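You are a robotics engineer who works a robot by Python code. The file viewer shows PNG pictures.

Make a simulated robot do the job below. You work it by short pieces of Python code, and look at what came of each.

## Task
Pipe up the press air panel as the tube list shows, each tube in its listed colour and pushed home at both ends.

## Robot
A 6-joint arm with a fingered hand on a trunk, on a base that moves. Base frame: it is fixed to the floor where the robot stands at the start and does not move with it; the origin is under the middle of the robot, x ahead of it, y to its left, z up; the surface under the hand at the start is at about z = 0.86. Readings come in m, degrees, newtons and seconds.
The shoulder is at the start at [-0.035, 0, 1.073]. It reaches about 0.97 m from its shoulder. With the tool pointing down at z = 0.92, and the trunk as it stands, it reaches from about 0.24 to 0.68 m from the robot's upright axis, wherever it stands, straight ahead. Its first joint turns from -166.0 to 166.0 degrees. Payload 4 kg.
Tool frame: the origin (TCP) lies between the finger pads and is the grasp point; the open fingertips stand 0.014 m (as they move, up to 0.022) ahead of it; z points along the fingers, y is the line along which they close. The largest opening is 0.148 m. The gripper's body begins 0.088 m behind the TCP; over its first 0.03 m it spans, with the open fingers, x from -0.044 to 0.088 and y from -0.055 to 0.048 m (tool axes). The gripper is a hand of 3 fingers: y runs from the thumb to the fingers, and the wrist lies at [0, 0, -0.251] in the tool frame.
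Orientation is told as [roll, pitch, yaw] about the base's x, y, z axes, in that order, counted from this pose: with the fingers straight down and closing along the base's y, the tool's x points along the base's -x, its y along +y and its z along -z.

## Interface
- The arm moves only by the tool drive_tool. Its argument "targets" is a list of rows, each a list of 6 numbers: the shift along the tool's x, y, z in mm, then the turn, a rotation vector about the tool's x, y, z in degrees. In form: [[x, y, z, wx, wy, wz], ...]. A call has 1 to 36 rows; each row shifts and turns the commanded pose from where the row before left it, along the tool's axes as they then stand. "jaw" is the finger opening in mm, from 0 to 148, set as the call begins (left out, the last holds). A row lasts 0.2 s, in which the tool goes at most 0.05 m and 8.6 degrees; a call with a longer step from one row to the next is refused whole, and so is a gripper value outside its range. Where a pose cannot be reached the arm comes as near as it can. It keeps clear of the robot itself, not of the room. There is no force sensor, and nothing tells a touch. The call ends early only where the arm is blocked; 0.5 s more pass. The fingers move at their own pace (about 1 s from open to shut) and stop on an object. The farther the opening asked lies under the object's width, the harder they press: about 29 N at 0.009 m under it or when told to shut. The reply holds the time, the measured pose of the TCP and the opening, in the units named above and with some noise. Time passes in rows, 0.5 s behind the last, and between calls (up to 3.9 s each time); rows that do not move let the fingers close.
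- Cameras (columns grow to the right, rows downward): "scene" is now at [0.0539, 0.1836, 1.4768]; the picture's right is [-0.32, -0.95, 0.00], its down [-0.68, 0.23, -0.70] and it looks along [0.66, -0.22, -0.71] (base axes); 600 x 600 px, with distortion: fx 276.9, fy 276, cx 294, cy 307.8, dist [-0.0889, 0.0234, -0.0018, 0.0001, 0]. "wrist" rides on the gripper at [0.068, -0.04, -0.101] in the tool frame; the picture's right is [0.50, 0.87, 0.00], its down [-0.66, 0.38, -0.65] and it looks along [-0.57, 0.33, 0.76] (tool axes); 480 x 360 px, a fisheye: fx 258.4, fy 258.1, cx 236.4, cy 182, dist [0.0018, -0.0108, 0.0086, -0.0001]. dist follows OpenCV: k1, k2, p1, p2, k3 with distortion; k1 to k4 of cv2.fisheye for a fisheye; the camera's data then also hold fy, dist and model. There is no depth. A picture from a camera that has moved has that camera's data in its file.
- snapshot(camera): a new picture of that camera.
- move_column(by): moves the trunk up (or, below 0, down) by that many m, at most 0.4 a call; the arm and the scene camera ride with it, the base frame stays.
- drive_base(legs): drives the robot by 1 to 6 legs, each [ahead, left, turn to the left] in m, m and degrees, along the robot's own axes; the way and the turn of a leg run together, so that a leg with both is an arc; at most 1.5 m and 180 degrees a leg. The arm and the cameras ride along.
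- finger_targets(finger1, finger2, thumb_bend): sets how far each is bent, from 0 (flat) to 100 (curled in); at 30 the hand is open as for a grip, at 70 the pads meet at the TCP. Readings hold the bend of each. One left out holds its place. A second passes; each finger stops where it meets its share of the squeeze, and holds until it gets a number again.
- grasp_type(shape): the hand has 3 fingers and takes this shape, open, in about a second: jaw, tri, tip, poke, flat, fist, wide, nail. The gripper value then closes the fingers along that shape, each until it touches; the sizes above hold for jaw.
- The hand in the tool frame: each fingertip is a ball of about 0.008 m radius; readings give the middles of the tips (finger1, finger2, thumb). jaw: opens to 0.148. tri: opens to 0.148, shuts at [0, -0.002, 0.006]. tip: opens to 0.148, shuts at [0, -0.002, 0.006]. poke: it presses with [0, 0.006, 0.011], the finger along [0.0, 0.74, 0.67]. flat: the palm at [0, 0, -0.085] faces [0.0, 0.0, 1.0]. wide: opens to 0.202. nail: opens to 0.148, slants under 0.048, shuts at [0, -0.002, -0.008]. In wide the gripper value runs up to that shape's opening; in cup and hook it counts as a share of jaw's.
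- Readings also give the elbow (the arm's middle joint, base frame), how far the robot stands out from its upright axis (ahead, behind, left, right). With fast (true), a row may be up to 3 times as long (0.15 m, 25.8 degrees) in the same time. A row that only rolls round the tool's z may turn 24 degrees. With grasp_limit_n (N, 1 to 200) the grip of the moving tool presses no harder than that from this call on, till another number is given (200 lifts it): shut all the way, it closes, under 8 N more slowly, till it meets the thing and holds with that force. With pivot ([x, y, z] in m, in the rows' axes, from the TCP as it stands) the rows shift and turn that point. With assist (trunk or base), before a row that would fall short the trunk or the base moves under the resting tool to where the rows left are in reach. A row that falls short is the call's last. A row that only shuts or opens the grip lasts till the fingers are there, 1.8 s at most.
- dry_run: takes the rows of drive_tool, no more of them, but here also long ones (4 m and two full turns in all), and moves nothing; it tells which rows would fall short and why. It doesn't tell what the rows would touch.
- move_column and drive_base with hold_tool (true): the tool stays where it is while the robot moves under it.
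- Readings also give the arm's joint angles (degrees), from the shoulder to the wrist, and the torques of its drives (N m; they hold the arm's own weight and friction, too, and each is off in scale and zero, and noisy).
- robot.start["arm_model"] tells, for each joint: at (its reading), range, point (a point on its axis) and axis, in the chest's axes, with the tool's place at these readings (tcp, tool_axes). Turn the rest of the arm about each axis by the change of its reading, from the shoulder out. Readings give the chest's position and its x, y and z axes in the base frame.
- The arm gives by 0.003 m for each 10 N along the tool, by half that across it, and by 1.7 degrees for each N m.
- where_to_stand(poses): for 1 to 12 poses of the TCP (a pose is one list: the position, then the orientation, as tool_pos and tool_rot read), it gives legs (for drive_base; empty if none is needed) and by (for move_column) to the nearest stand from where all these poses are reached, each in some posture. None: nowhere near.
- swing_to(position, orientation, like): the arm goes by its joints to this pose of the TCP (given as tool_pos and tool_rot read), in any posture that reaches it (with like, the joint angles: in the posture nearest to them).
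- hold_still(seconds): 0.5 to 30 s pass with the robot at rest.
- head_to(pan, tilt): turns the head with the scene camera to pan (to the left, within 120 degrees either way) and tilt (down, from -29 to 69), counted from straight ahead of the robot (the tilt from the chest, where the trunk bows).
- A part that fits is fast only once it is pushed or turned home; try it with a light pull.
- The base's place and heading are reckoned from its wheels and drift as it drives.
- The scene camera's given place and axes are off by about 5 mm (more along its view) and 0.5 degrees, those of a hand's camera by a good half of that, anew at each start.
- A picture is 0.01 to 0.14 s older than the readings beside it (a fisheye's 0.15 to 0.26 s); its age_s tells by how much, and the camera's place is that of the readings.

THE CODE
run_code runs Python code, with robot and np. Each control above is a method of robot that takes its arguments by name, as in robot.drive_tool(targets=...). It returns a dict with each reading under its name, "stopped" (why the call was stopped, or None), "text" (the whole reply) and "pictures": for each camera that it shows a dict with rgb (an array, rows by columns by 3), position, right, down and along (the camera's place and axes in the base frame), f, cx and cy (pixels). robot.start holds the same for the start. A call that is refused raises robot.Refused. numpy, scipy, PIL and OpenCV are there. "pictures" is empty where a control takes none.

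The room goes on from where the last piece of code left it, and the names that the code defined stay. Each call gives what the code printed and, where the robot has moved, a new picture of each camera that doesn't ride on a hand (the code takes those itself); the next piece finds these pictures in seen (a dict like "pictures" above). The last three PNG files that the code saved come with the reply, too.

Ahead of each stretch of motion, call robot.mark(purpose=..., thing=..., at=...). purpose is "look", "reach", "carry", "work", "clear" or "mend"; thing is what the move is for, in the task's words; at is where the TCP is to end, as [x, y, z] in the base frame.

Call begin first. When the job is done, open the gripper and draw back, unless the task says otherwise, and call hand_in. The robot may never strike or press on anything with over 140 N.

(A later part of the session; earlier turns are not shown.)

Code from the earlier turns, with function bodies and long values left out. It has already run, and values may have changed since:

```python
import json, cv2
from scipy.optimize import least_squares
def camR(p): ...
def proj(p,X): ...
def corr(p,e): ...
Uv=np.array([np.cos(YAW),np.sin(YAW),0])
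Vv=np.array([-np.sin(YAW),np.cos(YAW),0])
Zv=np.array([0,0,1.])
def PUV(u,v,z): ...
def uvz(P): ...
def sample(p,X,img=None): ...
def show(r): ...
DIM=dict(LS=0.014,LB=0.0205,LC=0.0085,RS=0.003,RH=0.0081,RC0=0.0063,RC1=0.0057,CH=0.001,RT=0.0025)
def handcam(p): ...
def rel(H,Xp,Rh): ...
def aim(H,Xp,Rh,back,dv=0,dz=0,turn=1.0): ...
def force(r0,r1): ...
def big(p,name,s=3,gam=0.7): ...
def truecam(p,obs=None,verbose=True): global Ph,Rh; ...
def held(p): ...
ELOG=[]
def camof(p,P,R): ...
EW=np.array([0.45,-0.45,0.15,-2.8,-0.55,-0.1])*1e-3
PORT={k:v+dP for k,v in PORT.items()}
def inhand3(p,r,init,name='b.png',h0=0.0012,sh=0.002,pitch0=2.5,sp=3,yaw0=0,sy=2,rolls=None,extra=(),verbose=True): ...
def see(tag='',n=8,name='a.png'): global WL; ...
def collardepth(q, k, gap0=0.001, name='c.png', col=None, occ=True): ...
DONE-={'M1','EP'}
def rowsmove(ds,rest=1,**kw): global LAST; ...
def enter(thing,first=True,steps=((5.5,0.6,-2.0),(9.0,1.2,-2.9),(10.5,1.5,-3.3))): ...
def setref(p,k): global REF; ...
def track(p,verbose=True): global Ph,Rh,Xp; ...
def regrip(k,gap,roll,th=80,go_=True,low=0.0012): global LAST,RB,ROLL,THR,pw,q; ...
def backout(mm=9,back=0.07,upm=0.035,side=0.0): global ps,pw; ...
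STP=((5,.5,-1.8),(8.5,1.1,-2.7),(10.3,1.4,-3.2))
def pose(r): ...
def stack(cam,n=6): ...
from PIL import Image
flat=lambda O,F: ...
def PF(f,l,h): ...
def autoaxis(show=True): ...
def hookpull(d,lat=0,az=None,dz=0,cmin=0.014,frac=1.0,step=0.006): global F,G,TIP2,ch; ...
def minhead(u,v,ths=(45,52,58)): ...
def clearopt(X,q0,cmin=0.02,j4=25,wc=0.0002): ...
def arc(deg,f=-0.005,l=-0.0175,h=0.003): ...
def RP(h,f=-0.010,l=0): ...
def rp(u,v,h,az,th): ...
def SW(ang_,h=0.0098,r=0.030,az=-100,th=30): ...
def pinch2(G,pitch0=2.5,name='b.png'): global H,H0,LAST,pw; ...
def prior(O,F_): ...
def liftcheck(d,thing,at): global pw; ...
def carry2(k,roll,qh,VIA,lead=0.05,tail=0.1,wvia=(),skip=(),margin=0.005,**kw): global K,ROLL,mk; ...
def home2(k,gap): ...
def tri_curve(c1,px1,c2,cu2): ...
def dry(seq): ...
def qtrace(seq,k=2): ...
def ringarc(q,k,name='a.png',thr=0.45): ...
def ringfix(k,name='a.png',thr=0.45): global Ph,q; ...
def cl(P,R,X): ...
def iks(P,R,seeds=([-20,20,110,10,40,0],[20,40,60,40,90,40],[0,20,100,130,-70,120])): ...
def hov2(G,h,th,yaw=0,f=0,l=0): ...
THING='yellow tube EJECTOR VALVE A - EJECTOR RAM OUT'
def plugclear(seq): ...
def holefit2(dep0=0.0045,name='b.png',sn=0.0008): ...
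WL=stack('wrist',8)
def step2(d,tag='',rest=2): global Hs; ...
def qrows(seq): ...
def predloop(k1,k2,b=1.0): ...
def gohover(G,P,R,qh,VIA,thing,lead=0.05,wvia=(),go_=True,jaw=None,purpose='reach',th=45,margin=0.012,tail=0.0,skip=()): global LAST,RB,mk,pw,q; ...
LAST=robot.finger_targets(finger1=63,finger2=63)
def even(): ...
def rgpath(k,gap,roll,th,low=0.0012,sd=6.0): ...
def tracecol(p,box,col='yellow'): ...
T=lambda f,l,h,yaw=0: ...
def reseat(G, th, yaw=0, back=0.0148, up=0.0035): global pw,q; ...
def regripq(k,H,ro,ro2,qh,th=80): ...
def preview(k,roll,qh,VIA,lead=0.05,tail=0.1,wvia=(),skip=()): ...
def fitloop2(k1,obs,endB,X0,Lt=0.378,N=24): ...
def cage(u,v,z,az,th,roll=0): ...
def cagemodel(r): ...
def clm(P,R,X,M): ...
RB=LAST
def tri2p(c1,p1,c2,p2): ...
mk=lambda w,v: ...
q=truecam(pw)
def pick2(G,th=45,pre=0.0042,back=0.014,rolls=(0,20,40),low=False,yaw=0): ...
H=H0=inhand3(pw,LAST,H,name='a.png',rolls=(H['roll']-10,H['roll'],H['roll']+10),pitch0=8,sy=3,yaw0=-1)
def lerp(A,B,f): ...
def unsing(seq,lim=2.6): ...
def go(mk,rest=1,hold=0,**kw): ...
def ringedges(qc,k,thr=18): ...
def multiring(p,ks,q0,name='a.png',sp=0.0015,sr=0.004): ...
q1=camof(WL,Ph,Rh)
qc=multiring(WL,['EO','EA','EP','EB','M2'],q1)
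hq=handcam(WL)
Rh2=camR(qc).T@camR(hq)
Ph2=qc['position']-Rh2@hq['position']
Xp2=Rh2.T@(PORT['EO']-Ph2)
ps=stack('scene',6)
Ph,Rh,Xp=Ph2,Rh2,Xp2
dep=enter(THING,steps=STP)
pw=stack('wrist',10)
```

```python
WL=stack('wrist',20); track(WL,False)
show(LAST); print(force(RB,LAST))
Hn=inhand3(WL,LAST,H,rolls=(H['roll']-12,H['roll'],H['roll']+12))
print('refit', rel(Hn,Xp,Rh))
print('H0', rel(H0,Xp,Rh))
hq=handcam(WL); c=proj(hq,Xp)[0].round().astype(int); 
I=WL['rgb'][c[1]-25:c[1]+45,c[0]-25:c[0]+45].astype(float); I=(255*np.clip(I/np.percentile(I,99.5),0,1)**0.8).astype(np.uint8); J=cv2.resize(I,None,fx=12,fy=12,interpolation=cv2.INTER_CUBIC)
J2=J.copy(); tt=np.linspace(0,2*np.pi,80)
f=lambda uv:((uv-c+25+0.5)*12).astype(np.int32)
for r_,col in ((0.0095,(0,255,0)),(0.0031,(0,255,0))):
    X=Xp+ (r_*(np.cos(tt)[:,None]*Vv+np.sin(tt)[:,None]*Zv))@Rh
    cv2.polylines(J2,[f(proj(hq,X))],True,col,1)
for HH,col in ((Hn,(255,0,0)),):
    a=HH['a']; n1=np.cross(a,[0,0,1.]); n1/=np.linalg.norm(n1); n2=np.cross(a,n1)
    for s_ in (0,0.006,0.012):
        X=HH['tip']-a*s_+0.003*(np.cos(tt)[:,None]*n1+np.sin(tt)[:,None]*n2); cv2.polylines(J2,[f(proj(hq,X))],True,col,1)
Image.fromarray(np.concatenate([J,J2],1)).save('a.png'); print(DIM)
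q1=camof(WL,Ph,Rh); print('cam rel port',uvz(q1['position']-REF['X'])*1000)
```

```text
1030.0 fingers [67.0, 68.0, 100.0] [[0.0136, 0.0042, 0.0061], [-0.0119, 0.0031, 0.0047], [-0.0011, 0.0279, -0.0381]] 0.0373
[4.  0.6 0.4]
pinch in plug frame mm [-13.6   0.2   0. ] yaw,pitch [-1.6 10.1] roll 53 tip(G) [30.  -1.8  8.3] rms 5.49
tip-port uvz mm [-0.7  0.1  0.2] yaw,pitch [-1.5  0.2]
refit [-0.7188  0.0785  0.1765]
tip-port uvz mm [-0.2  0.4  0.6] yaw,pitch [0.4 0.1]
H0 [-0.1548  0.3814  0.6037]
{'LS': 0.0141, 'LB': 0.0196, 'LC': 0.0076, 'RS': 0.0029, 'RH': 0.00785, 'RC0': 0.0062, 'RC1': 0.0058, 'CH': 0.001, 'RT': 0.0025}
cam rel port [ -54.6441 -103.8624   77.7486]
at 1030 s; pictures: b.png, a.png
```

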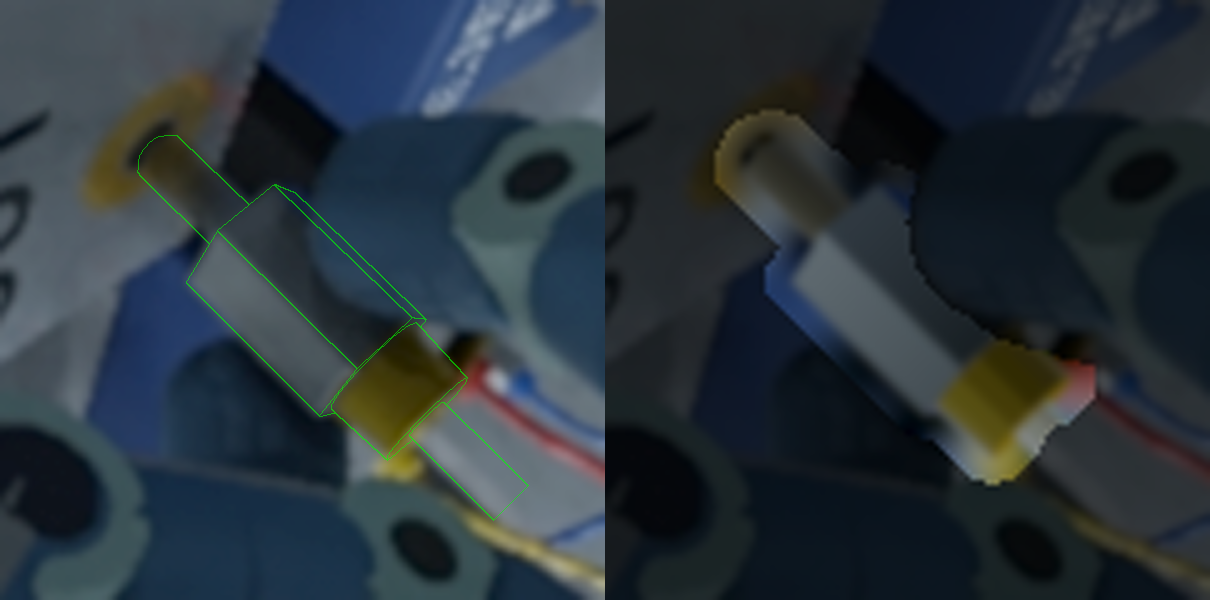

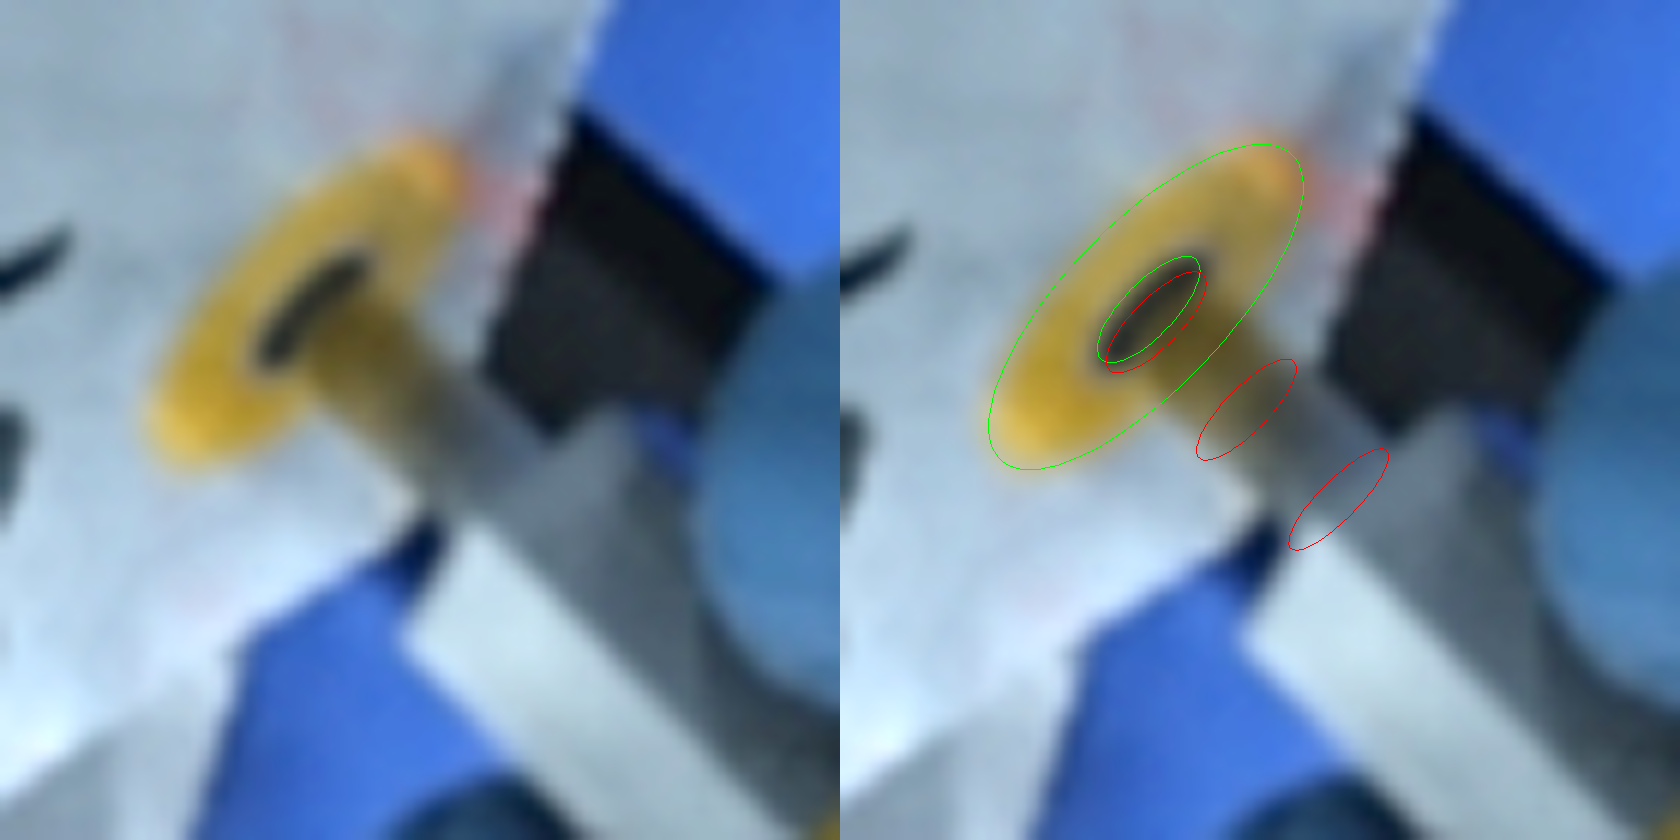

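```python
print(np.array(RB['fingertips'])*1000, np.array(LAST['fingertips'])*1000)
d=(np.array(LAST['fingertips'])-np.array(RB['fingertips']))[:2]; print('tips shift uvz',uvz(d@Rh.T)*1000)
print('read move uvz',uvz(pose(LAST)[0]-pose(RB)[0])*1000,'true',uvz(Ph-REF['true'][0])*1000)
print(uvz(np.array([-2.2,-.8,1.4])))
print(held(WL)[1:])
# the same picture at earlier good mouths for comparison
ims=[(l[0],l[3].round(1),l[5].round(1),l[6]) for l in ELOG if l[0]=='mouth']; 
for a in ims: print(a)
I=np.concatenate([l[-1] for l in ELOG if l[0]=='mouth'][-4:],0); Image.fromarray(I).resize((I.shape[1]*3//4,I.shape[0]*3//4)).save('a.png')
```

```text
[[ 14.5   2.9   6. ]
 [-12.1   2.3   5.2]
 [ -1.1  27.9 -38.1]] [[ 13.6   4.2   6.1]
 [-11.9   3.1   4.7]
 [ -1.1  27.9 -38.1]]
tips shift uvz [[-1.0025  1.1454 -0.439 ]
 [-0.9404 -0.1671 -0.1331]]
read move uvz [15.0856  3.581   1.3   ] true [15.0721  3.9493  0.425 ]
[-2.3374 -0.128   1.4   ]
(array([[-1.1476, -0.8006],
       [-1.0439, -0.1569]]), 0.9256472463772483)
('mouth', array([ 0.6, -0.2, -0.3]), array([-0.5, -0.4]), array([-0.8,  0.4,  1. ]))
('mouth', array([ 2.6,  0.6, -0.4]), array([-0. ,  0.2]), array([0.8, 0.6, 0.8]))
('mouth', array([0.4, 1. , 0.2]), array([ 0. , -0.2]), array([-1.3, -0.4,  1.8]))
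('mouth', array([ 1.8, -0.2,  0.4]), array([-0.2,  0. ]), array([-0.4,  0.8,  0.8]))
('mouth', array([1.1, 0.2, 0.7]), array([-1.4, -0.9]), array([2.1, 0.2, 1. ]))
('mouth', array([0.8, 0.3, 0.6]), array([-0.2, -0.1]), array([ 1.3,  1. , -0.6]))
('mouth', array([2.1, 0.4, 0.4]), array([-0.2, -0.1]), array([1.1, 1.8, 1.1]))
('mouth', array([-0.1, -0.2,  0.4]), array([-1.2, -0.4]), array([2.6, 0.2, 0.8]))
('mouth', array([ 2.1, -0.6,  0. ]), array([-0.2, -0.1]), array([0.3, 0.7, 0.3]))
('mouth', array([ 2.1,  0.1, -0.1]), array([ 0.3, -0. ]), array([-0.6, -0.2,  1. ]))
('mouth', array([0.9, 0.4, 0.3]), array([-0.1, -0.2]), array([-0.5,  0.3,  1.5]))
('mouth', array([ 0.1, -0.3,  0.7]), array([-0.4, -0.4]), array([1.6, 0.1, 0.7]))
('mouth', array([1. , 0.8, 0.3]), array([-0. , -0.4]), array([ 0.5, -0.3,  0.2]))
('mouth', array([ 1.6, -0.3,  0. ]), array([-0. , -0.2]), array([-0.8, -0.3,  1.2]))
('mouth', array([ 0.5, -0.6, -0.4]), array([-0.2,  0. ]), array([-1.8, -0.5,  1.7]))
('mouth', array([ 2.4, -0.2,  0.4]), array([-4.7, -1.1]), array([-1.4, -0.3,  1.3]))
('mouth', array([-0.2,  0.4,  0.6]), array([-1.3, -0.4]), array([4. , 0.6, 0.4]))
at 1030 s; pictures: a.png
```

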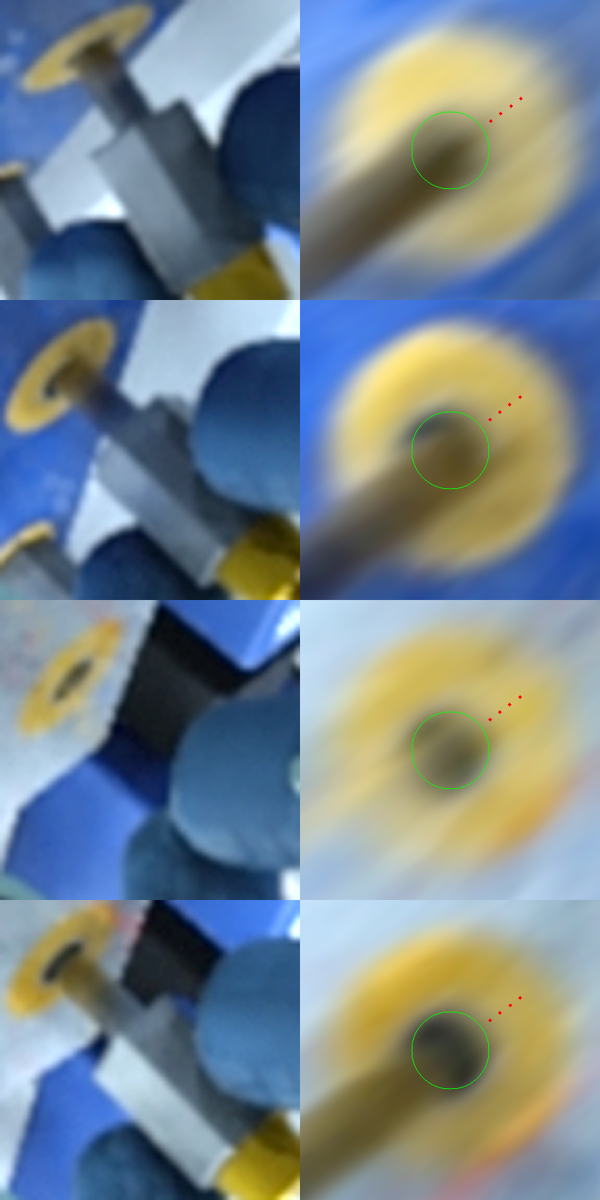

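```python
REF['X']=REF['X']+PUV(-1.2,-2.0,1.8)*1e-3; Xp=Rh.T@(REF['X']-Ph)
robot.mark(purpose='mend',thing=THING,at=aim(H,Xp,Rh,0.001)[0].tolist())
rowsmove([PUV(-2.6,0,0.2)*1e-3,PUV(-1.6,-2.2,1.7)*1e-3],rest=2); show(LAST); eh,s,cc,f=see('back')
```

```text
1030.8 fingers [67.0, 68.0, 100.0] [[0.0136, 0.0042, 0.0061], [-0.0122, 0.0013, 0.0048], [-0.0011, 0.0279, -0.0381]] 0.0374
back hand [0.5 0.3 0.6] collar shift fwd,side [-0.8 -0.4] cc 0.904 depth -0.3 F [-0.3 -0.3  0.4]
at 1031 s; pictures: scene, a.png
```

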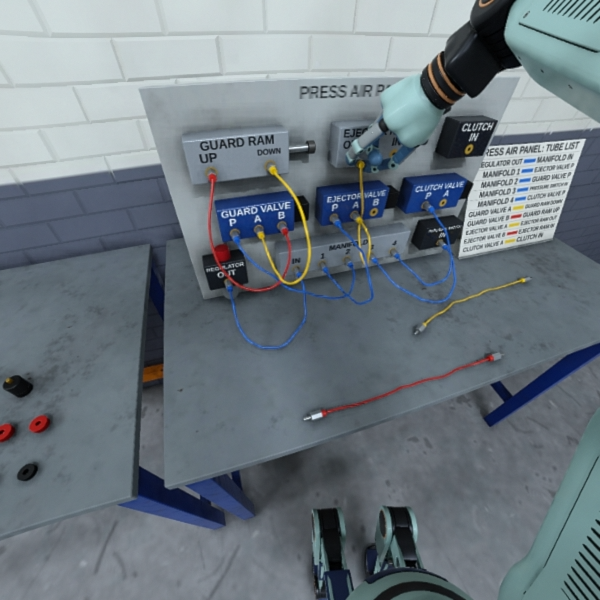

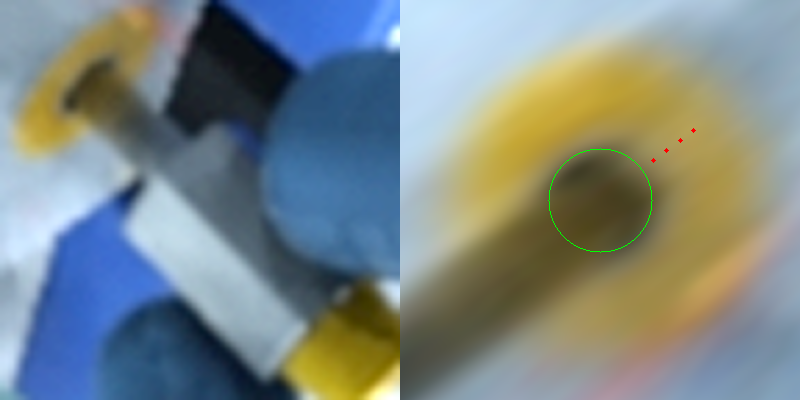

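```python
robot.mark(purpose='work',thing=THING,at=aim(H,Xp,Rh,-0.008)[0].tolist())
RB=LAST
rowsmove([PUV(1.2,-0.1,-0.1)*1e-3,PUV(1.2,-0.1,0)*1e-3,PUV(1.2,0,0)*1e-3],rest=1); show(LAST); eh,s,cc,f=see('in')
```

```text
1031.7 fingers [67.0, 68.0, 100.0] [[0.0136, 0.0042, 0.0061], [-0.0122, 0.0013, 0.0048], [-0.0011, 0.0279, -0.0381]] 0.0375
in hand [ 2.4 -0.2  0.8] collar shift fwd,side [-0.8 -0.5] cc 0.864 depth 1.7 F [0.3 0.3 0.2]
at 1032 s; pictures: scene, a.png
```

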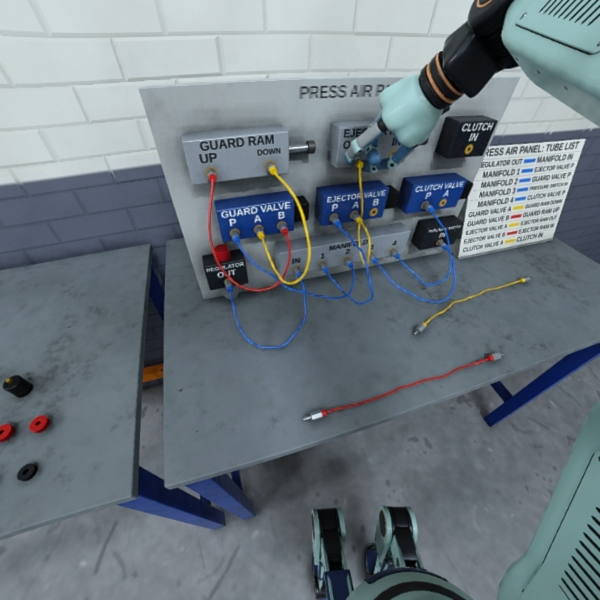

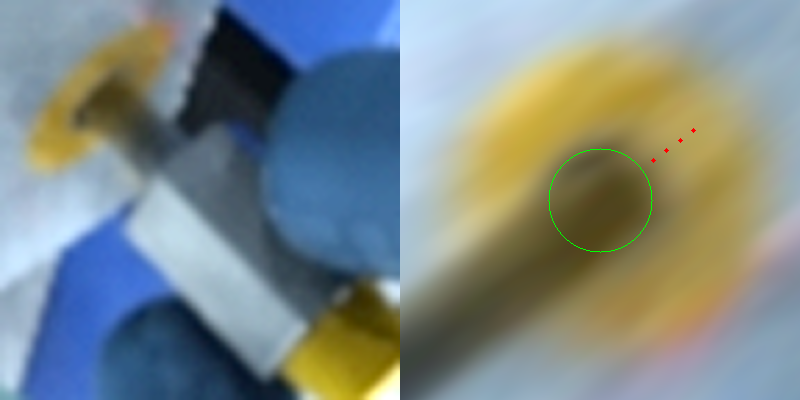

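```python
rowsmove([PUV(1.4,0,0)*1e-3]*3,rest=1); show(LAST); eh,s,cc,f=see('in2')
```

```text
1032.6 fingers [67.0, 68.0, 100.0] [[0.0125, 0.0033, 0.0059], [-0.0122, 0.0013, 0.0048], [-0.0011, 0.0279, -0.0381]] 0.0372
in2 hand [5.3 0.2 0.8] collar shift fwd,side [-1.5 -0.4] cc 0.861 depth 3.8 F [3.  0.1 0.1]
at 1033 s; pictures: scene, a.png
```

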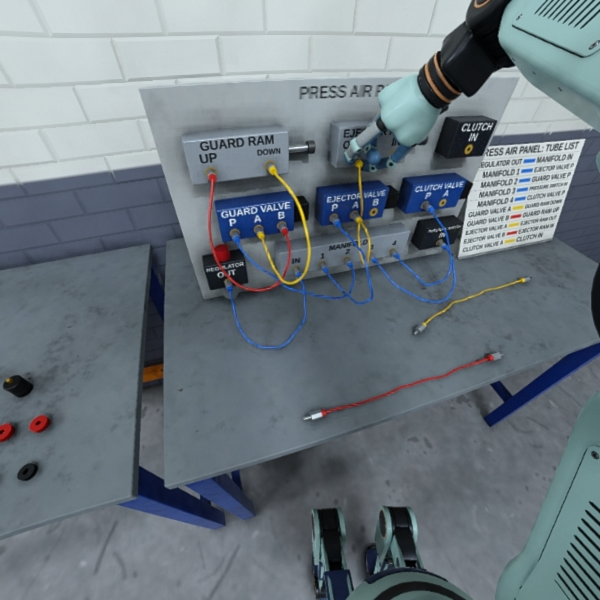

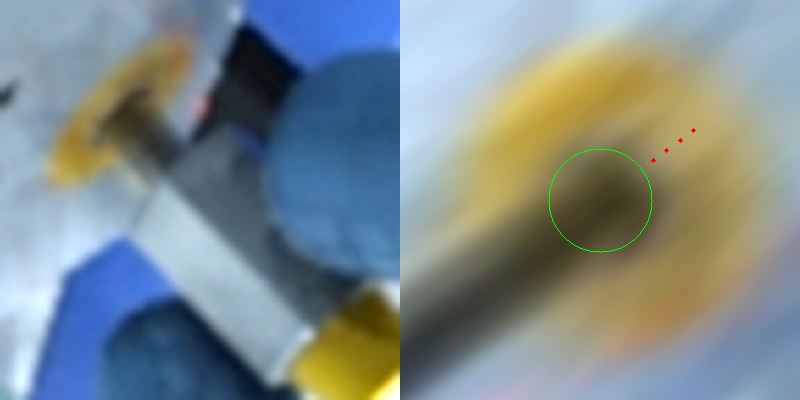

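```python
Hs=holefit2(dep0=0.0042,sn=0.0006)
for l in ELOG[-32:]: print(l[0],l[3].round(1),round(l[4],1),l[5].round(1),l[6])
```

```text
[(np.float64(4.23), [-4.8, 2.4]), (np.float64(4.29), [-4.7, 2.6]), (np.float64(4.3), [-4.8, 2.6]), (np.float64(4.34), [-4.7, 2.5]), (np.float64(4.39), [-5.2, 2.5])]
tip-port uvz mm [ 4.8 -0.5  0.3] yaw,pitch [-4.6  2.3]
tips in plug frame [[-12.4, -12.1, 1.0], [-12.9, 12.6, 3.4]]
5 [3.7 0.  1.3] 3.1 [-0.6  0. ] [3.  1.6 0.9]
8.5 [8.2 0.1 1.1] 7.0 [-1.3 -0.3] [3.7 1.4 1.3]
mouth [ 2.1  0.1 -0.1] 2.4 [ 0.3 -0. ] [-0.6 -0.2  1. ]
5 [ 4.1 -0.3  0.9] 3.6 [-0.5 -0.1] [ 1.7 -0.1  0.9]
8.5 [ 8.1 -0.1  0.5] 7.1 [-1. -0.] [2.2 0.2 0.6]
mouth [0.9 0.4 0.3] 0.7 [-0.1 -0.2] [-0.5  0.3  1.5]
5 [ 5.4 -0.2  1.6] 3.8 [-1.6 -0.9] [0.9 0.  1.6]
8.5 [7.9 0.2 1. ] 6.2 [-1.7 -1. ] [ 2.1 -0.5  0.1]
10.3 [9.3 0.1 1.8] 7.1 [-2.2 -1.1] [ 3.5 -0.   0.9]
mouth [ 0.1 -0.3  0.7] -0.3 [-0.4 -0.4] [1.6 0.1 0.7]
5 [2.8 0.2 2. ] -0.4 [-3.2 -1.8] [ 5.8  0.4 -0.6]
again [2.2 0.3 2. ] -0.4 [-2.6 -1.3] [1.3 0.3 0.7]
again2 [3.6 0.4 3.5] 1.8 [-1.8 -1.1] [-0.2  0.4  0.8]
in0 [ 6.7 -0.3  5.4] 4.3 [-2.4 -1.1] [1.5 0.  1.4]
in1 [11.1  1.9  1.3] 8.0 [-3.1 -1.4] [3.  1.1 2.2]
mouth [1.  0.8 0.3] 1.0 [-0.  -0.4] [ 0.5 -0.3  0.2]
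5 [3.9 0.2 0.8] 3.3 [-0.6  0. ] [ 2.5 -0.7  0.3]
8.5 [ 7.8 -0.2  1.1] 6.9 [-0.9 -0.2] [ 3.1 -0.8  0.5]
mouth [ 1.6 -0.3  0. ] 1.5 [-0.  -0.2] [-0.8 -0.3  1.2]
5 [ 4.  -0.2  0.8] 2.9 [-1.1  0.4] [1.2 0.1 0.6]
8.5 [ 8.4 -1.   1.2] 3.7 [-4.7 -0.3] [ 3.3  1.2 -0.4]
straighten [ 8.3 -2.1  2.1] 4.5 [-3.8  2.5] [ 1.5 -0.6  1.6]
rest [ 8.3 -2.1  2.3] 4.7 [-3.6  2.6] [ 1.6 -0.4  0.5]
align [ 9.3 -5.6 -0.9] 4.8 [-4.6  0.2] [1.6 4.5 3.3]
mouth [ 0.5 -0.6 -0.4] 0.3 [-0.2  0. ] [-1.8 -0.5  1.7]
5 [5.2 0.1 1. ] 3.9 [-1.3 -0.5] [ 0.6 -0.7  2. ]
8.5 [ 8.4 -0.3  0.9] 6.9 [-1.5 -0.6] [ 0.8 -0.4  1.7]
mouth [ 2.4 -0.2  0.4] -2.2 [-4.7 -1.1] [-1.4 -0.3  1.3]
mouth [-0.2  0.4  0.6] -1.5 [-1.3 -0.4] [4.  0.6 0.4]
back [0.5 0.3 0.6] -0.3 [-0.8 -0.4] [-0.3 -0.3  0.4]
in [ 2.4 -0.2  0.8] 1.7 [-0.8 -0.5] [0.3 0.3 0.2]
in2 [5.3 0.2 0.8] 3.8 [-1.5 -0.4] [3.  0.1 0.1]
at 1033 s; pictures: b.png
```

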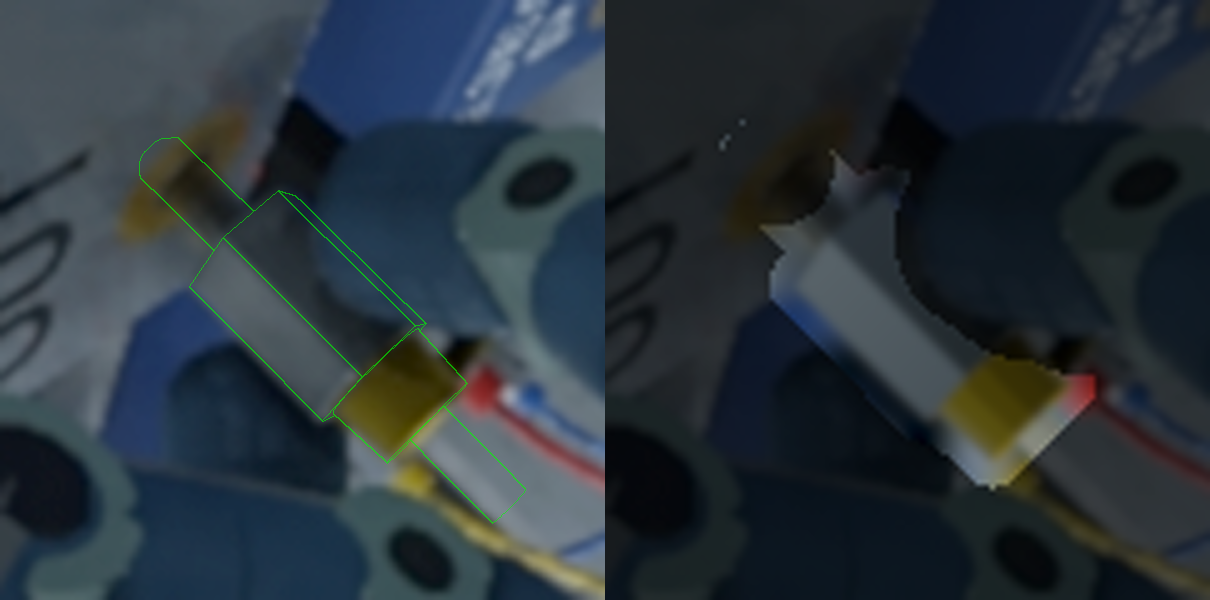

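```python
rowsmove([PUV(1.3,-0.2,0.15)*1e-3]*3,rest=1); show(LAST); eh,s,cc,f=see('in3'); Hs=holefit2(dep0=0.007,sn=0.0006)
```

```text
1033.6 fingers [67.0, 68.0, 100.0] [[0.0125, 0.0033, 0.0059], [-0.0118, 0.0026, 0.0056], [-0.0011, 0.0279, -0.0381]] 0.0372
in3 hand [ 9.4 -0.3  1.3] collar shift fwd,side [-1.7 -0.7] cc 0.838 depth 7.7 F [3.4 0.  0.2]
[(np.float64(4.76), [-3.1, 0.6]), (np.float64(4.78), [-3.9, 2.2]), (np.float64(4.79), [-4.7, 2.2]), (np.float64(4.79), [-1.9, 0.2]), (np.float64(4.79), [-1.7, 0.7])]
tip-port uvz mm [ 8.1 -0.2 -0.2] yaw,pitch [-1.9  0. ]
tips in plug frame [[-11.9, -11.7, 0.7], [-12.4, 12.6, 1.6]]
at 1034 s; pictures: scene, a.png, b.png
```

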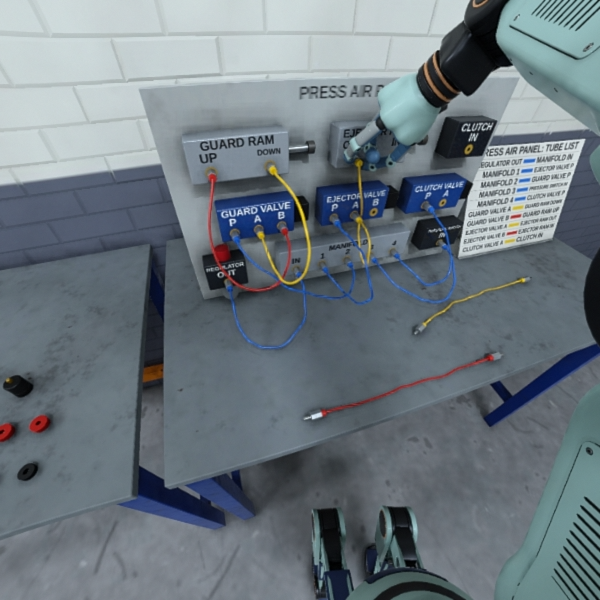

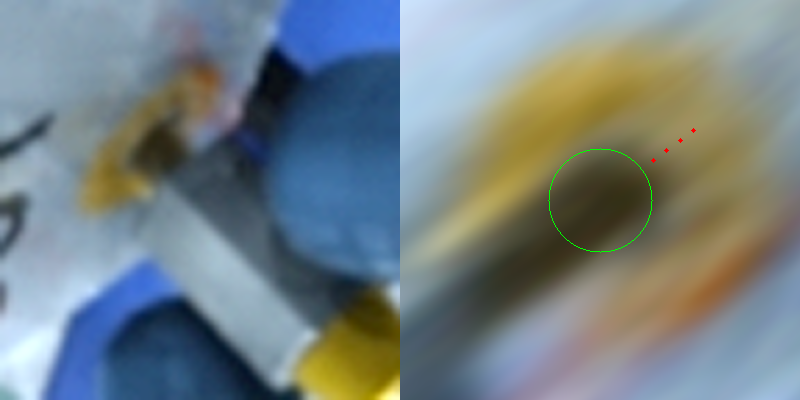

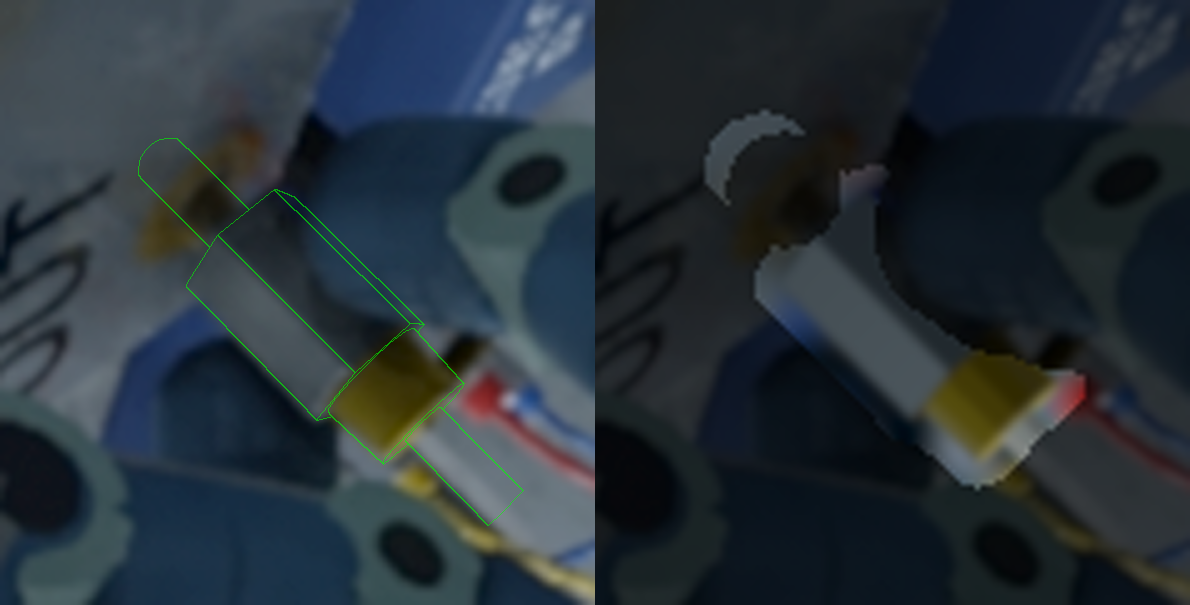

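```python
print(uvz(REF['X']-PORT['EO'])*1000)
```

```text
[-1.2053 -1.9985  1.8006]
at 1034 s; pictures: none, as the robot has not moved
```

```python
Ph=Ph-(REF['X']-PORT['EO']); print('true-read',uvz(Ph-pose(LAST)[0])*1000)
print(regrip('EO',0.0062,22,th=80,go_=False))
regrip('EO',0.0062,22,th=80); show(LAST); f=collardepth(q,'EO',gap0=.0062,name='b.png'); big(pw,'w.png',2)
```

```text
true-read [ 0.9288 -0.3436 -2.2233]
rows 9 ok True ikerr 0.0 qend [  0. -10. 112. 124.  25.  72.] min [  0. -10.  57.  32.  24.  72.] max [  5.  12. 112. 124.  71. 164.] step [ 2.  4.  8. 25.  9. 24.] zmin 1.1419 umax 0.5935
True
t 1037.6 err mm [-0.3  0.8  1.8] deg 0.27 q [-0.2, -9.9, 0.0, 111.9, 123.2, 24.1, 73.1]
rings ['EB'] true-read uvz mm [-0.9 -2.2 -1.8] deg 0.15
P3 [-38.3  -0.5   1.2]
1037.6 jaw [62.0, 62.0, 62.0] [[0.0191, 0.0115, 0.0057], [-0.0202, 0.0121, 0.0059], [0.0008, -0.0228, 0.0058]] 0.031
EO gap mm 7.1 off [ 0.6 -0.1] rms 9.3
at 1038 s; pictures: scene, c.png, b.png, w.png
```

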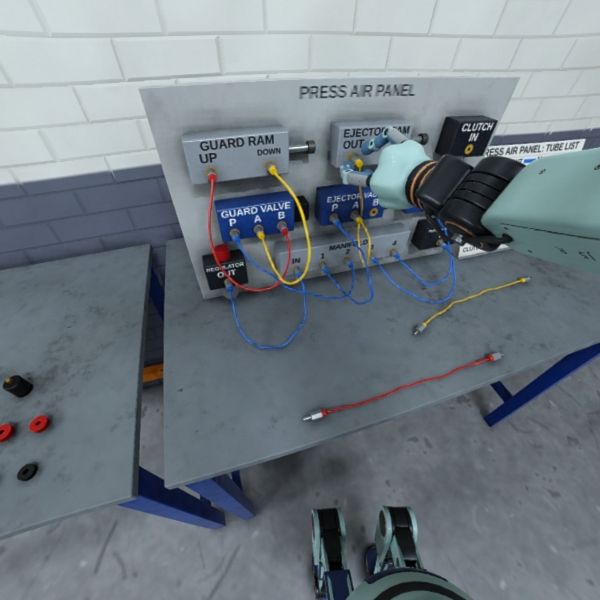

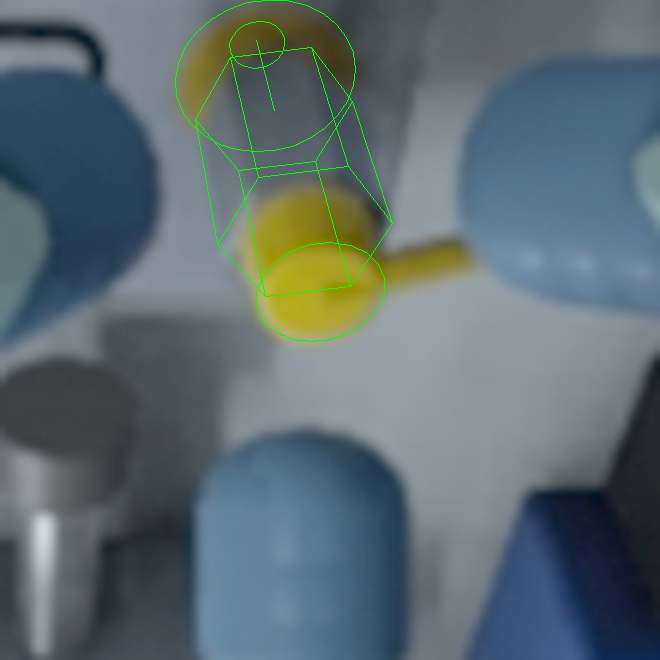

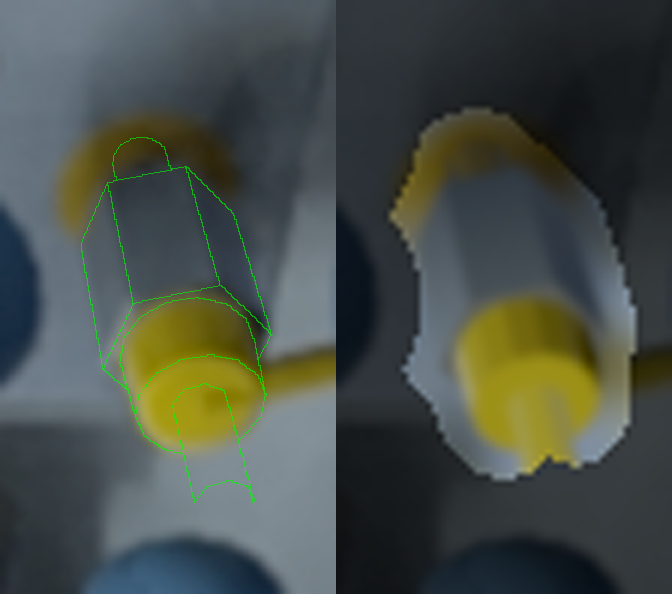

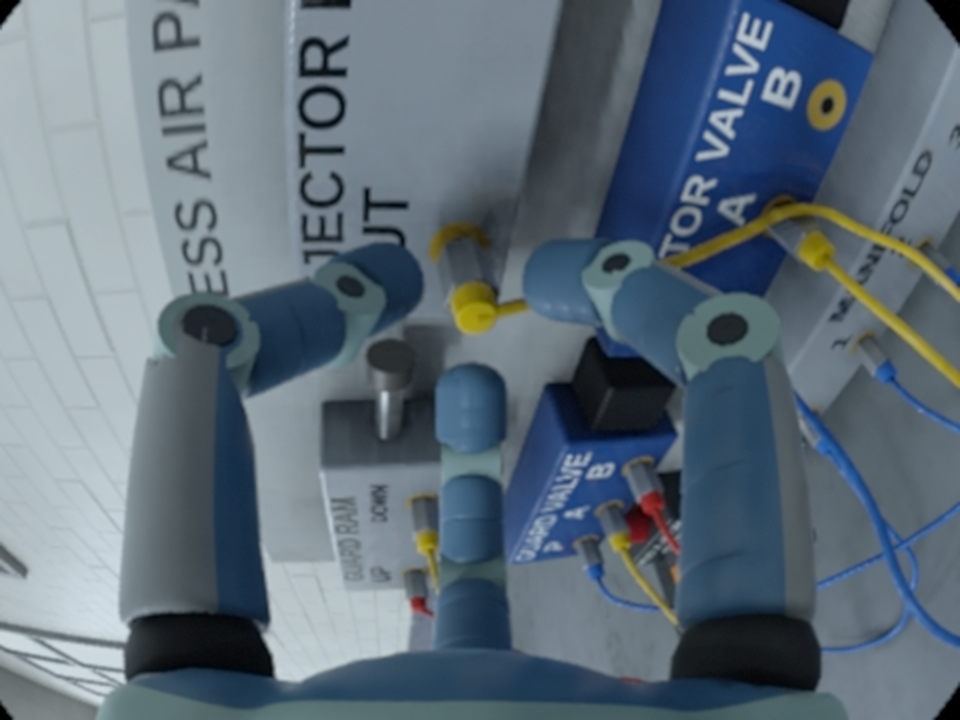

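```python
ringfix('EO'); f=collardepth(q,'EO',gap0=.0062,name='b.png')
```

```text
33 ring centre v,z mm [ 0.87 -0.32] rms 0.13
P3 [-38.3  -1.4   1.5]
EO gap mm 6.0 off [ 0.7 -0.1] rms 9.0
at 1038 s; pictures: a.png, b.png
```

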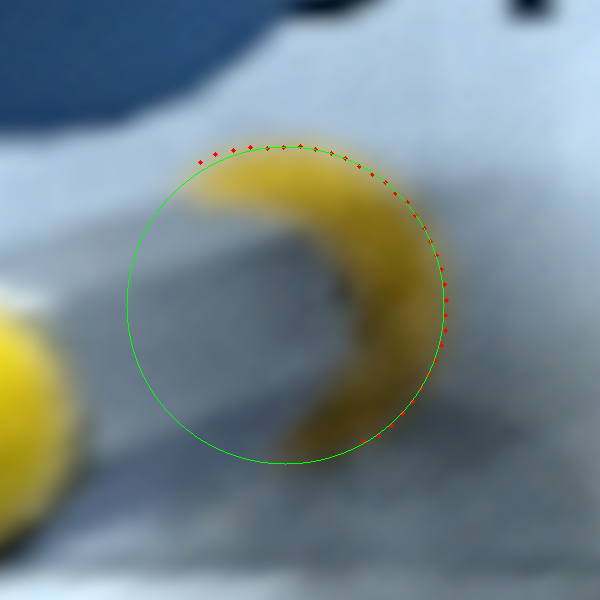

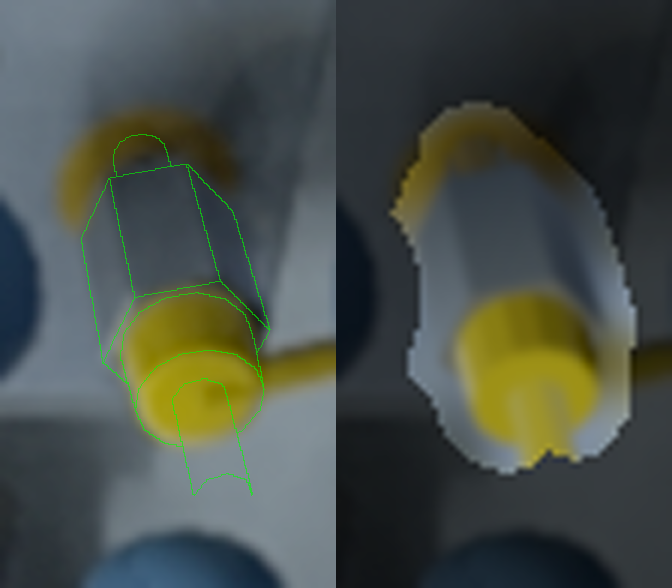

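```python
f=home2('EO',0.0061); print(f); show(LAST)
```

```text
trim [ 2.4  1.9 -2.7]
1038.9 jaw [67.0, 68.0, 67.0] [[0.0108, 0.0056, 0.0067], [-0.0102, 0.0049, 0.0076], [0.0002, -0.0144, 0.0055]] 0.006
F [-2.5 -0.4  1. ] P3 [-35.5   1.1  -0. ] tips u [-35.9 -34.8 -33.4]
1040.8 jaw [71.0, 71.0, 69.0] [[0.0053, 0.0028, 0.0048], [-0.0035, 0.0051, 0.0038], [0.0002, -0.0049, 0.0027]] 0.0059
F [30.3 -3.1  3.5] P3 [-33.3   0.7   1.6] tips u [-35.  -36.4 -35.6]
[30.3 -3.1  3.5]
1040.8 jaw [71.0, 71.0, 69.0] [[0.0053, 0.0028, 0.0048], [-0.0035, 0.0051, 0.0038], [0.0002, -0.0049, 0.0027]] 0.0059
at 1041 s; pictures: scene, b.png, c.png
```

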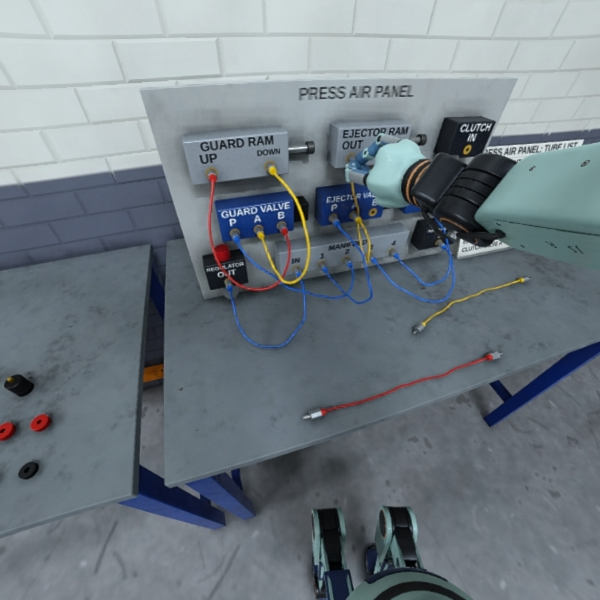

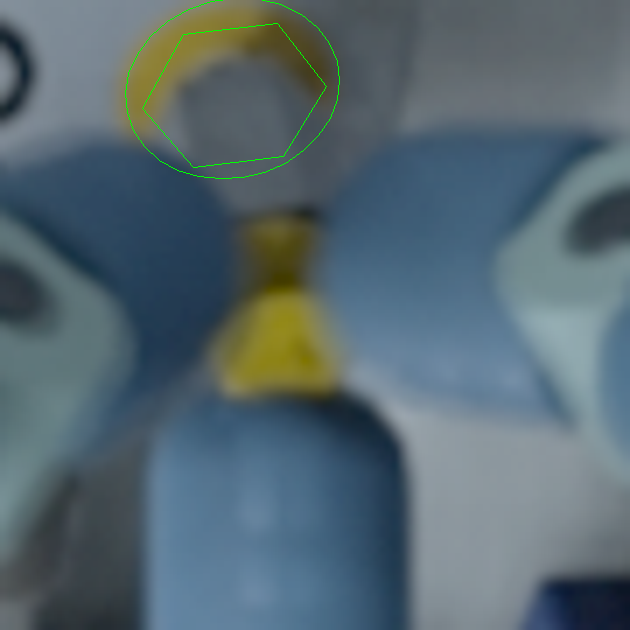

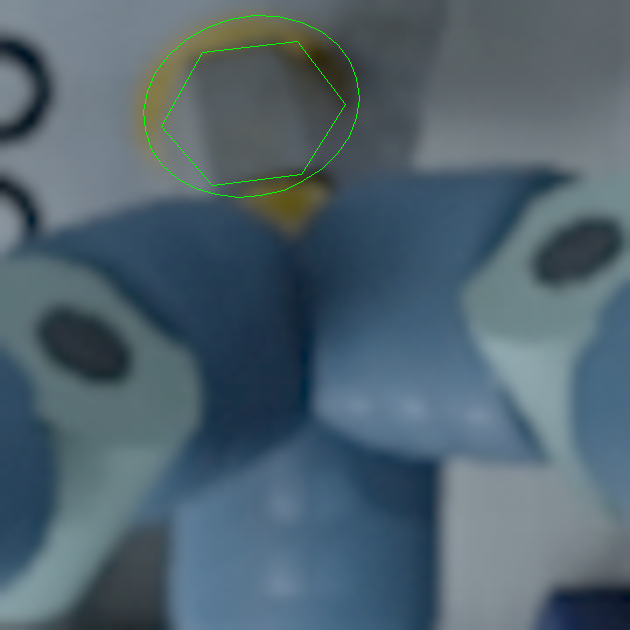

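```python
backout(10,back=.09,upm=.04); q=truecam(pw); f=collardepth(q,'EO',gap0=.0005,name='b.png',occ=False); show(LAST)
```

```text
unloaded F [ 5.7 -2.8  1.2]
t 1043.6 err mm [ 3.7 -0.1 -0.6] deg 0.22 q [8.9, -22.3, 0.0, 118.7, 104.5, 30.2, 92.4]
rings ['EB'] true-read uvz mm [-1.5 -0.5 -0.4] deg 0.15
EO gap mm 0.4 off [0.3 0.6] rms 6.7
1043.6 jaw [61.0, 61.0, 61.0] [[0.0213, 0.0134, 0.006], [-0.0219, 0.012, 0.0056], [0.0007, -0.0249, 0.006]] 0.0333
at 1044 s; pictures: scene, w.png, b.png
```

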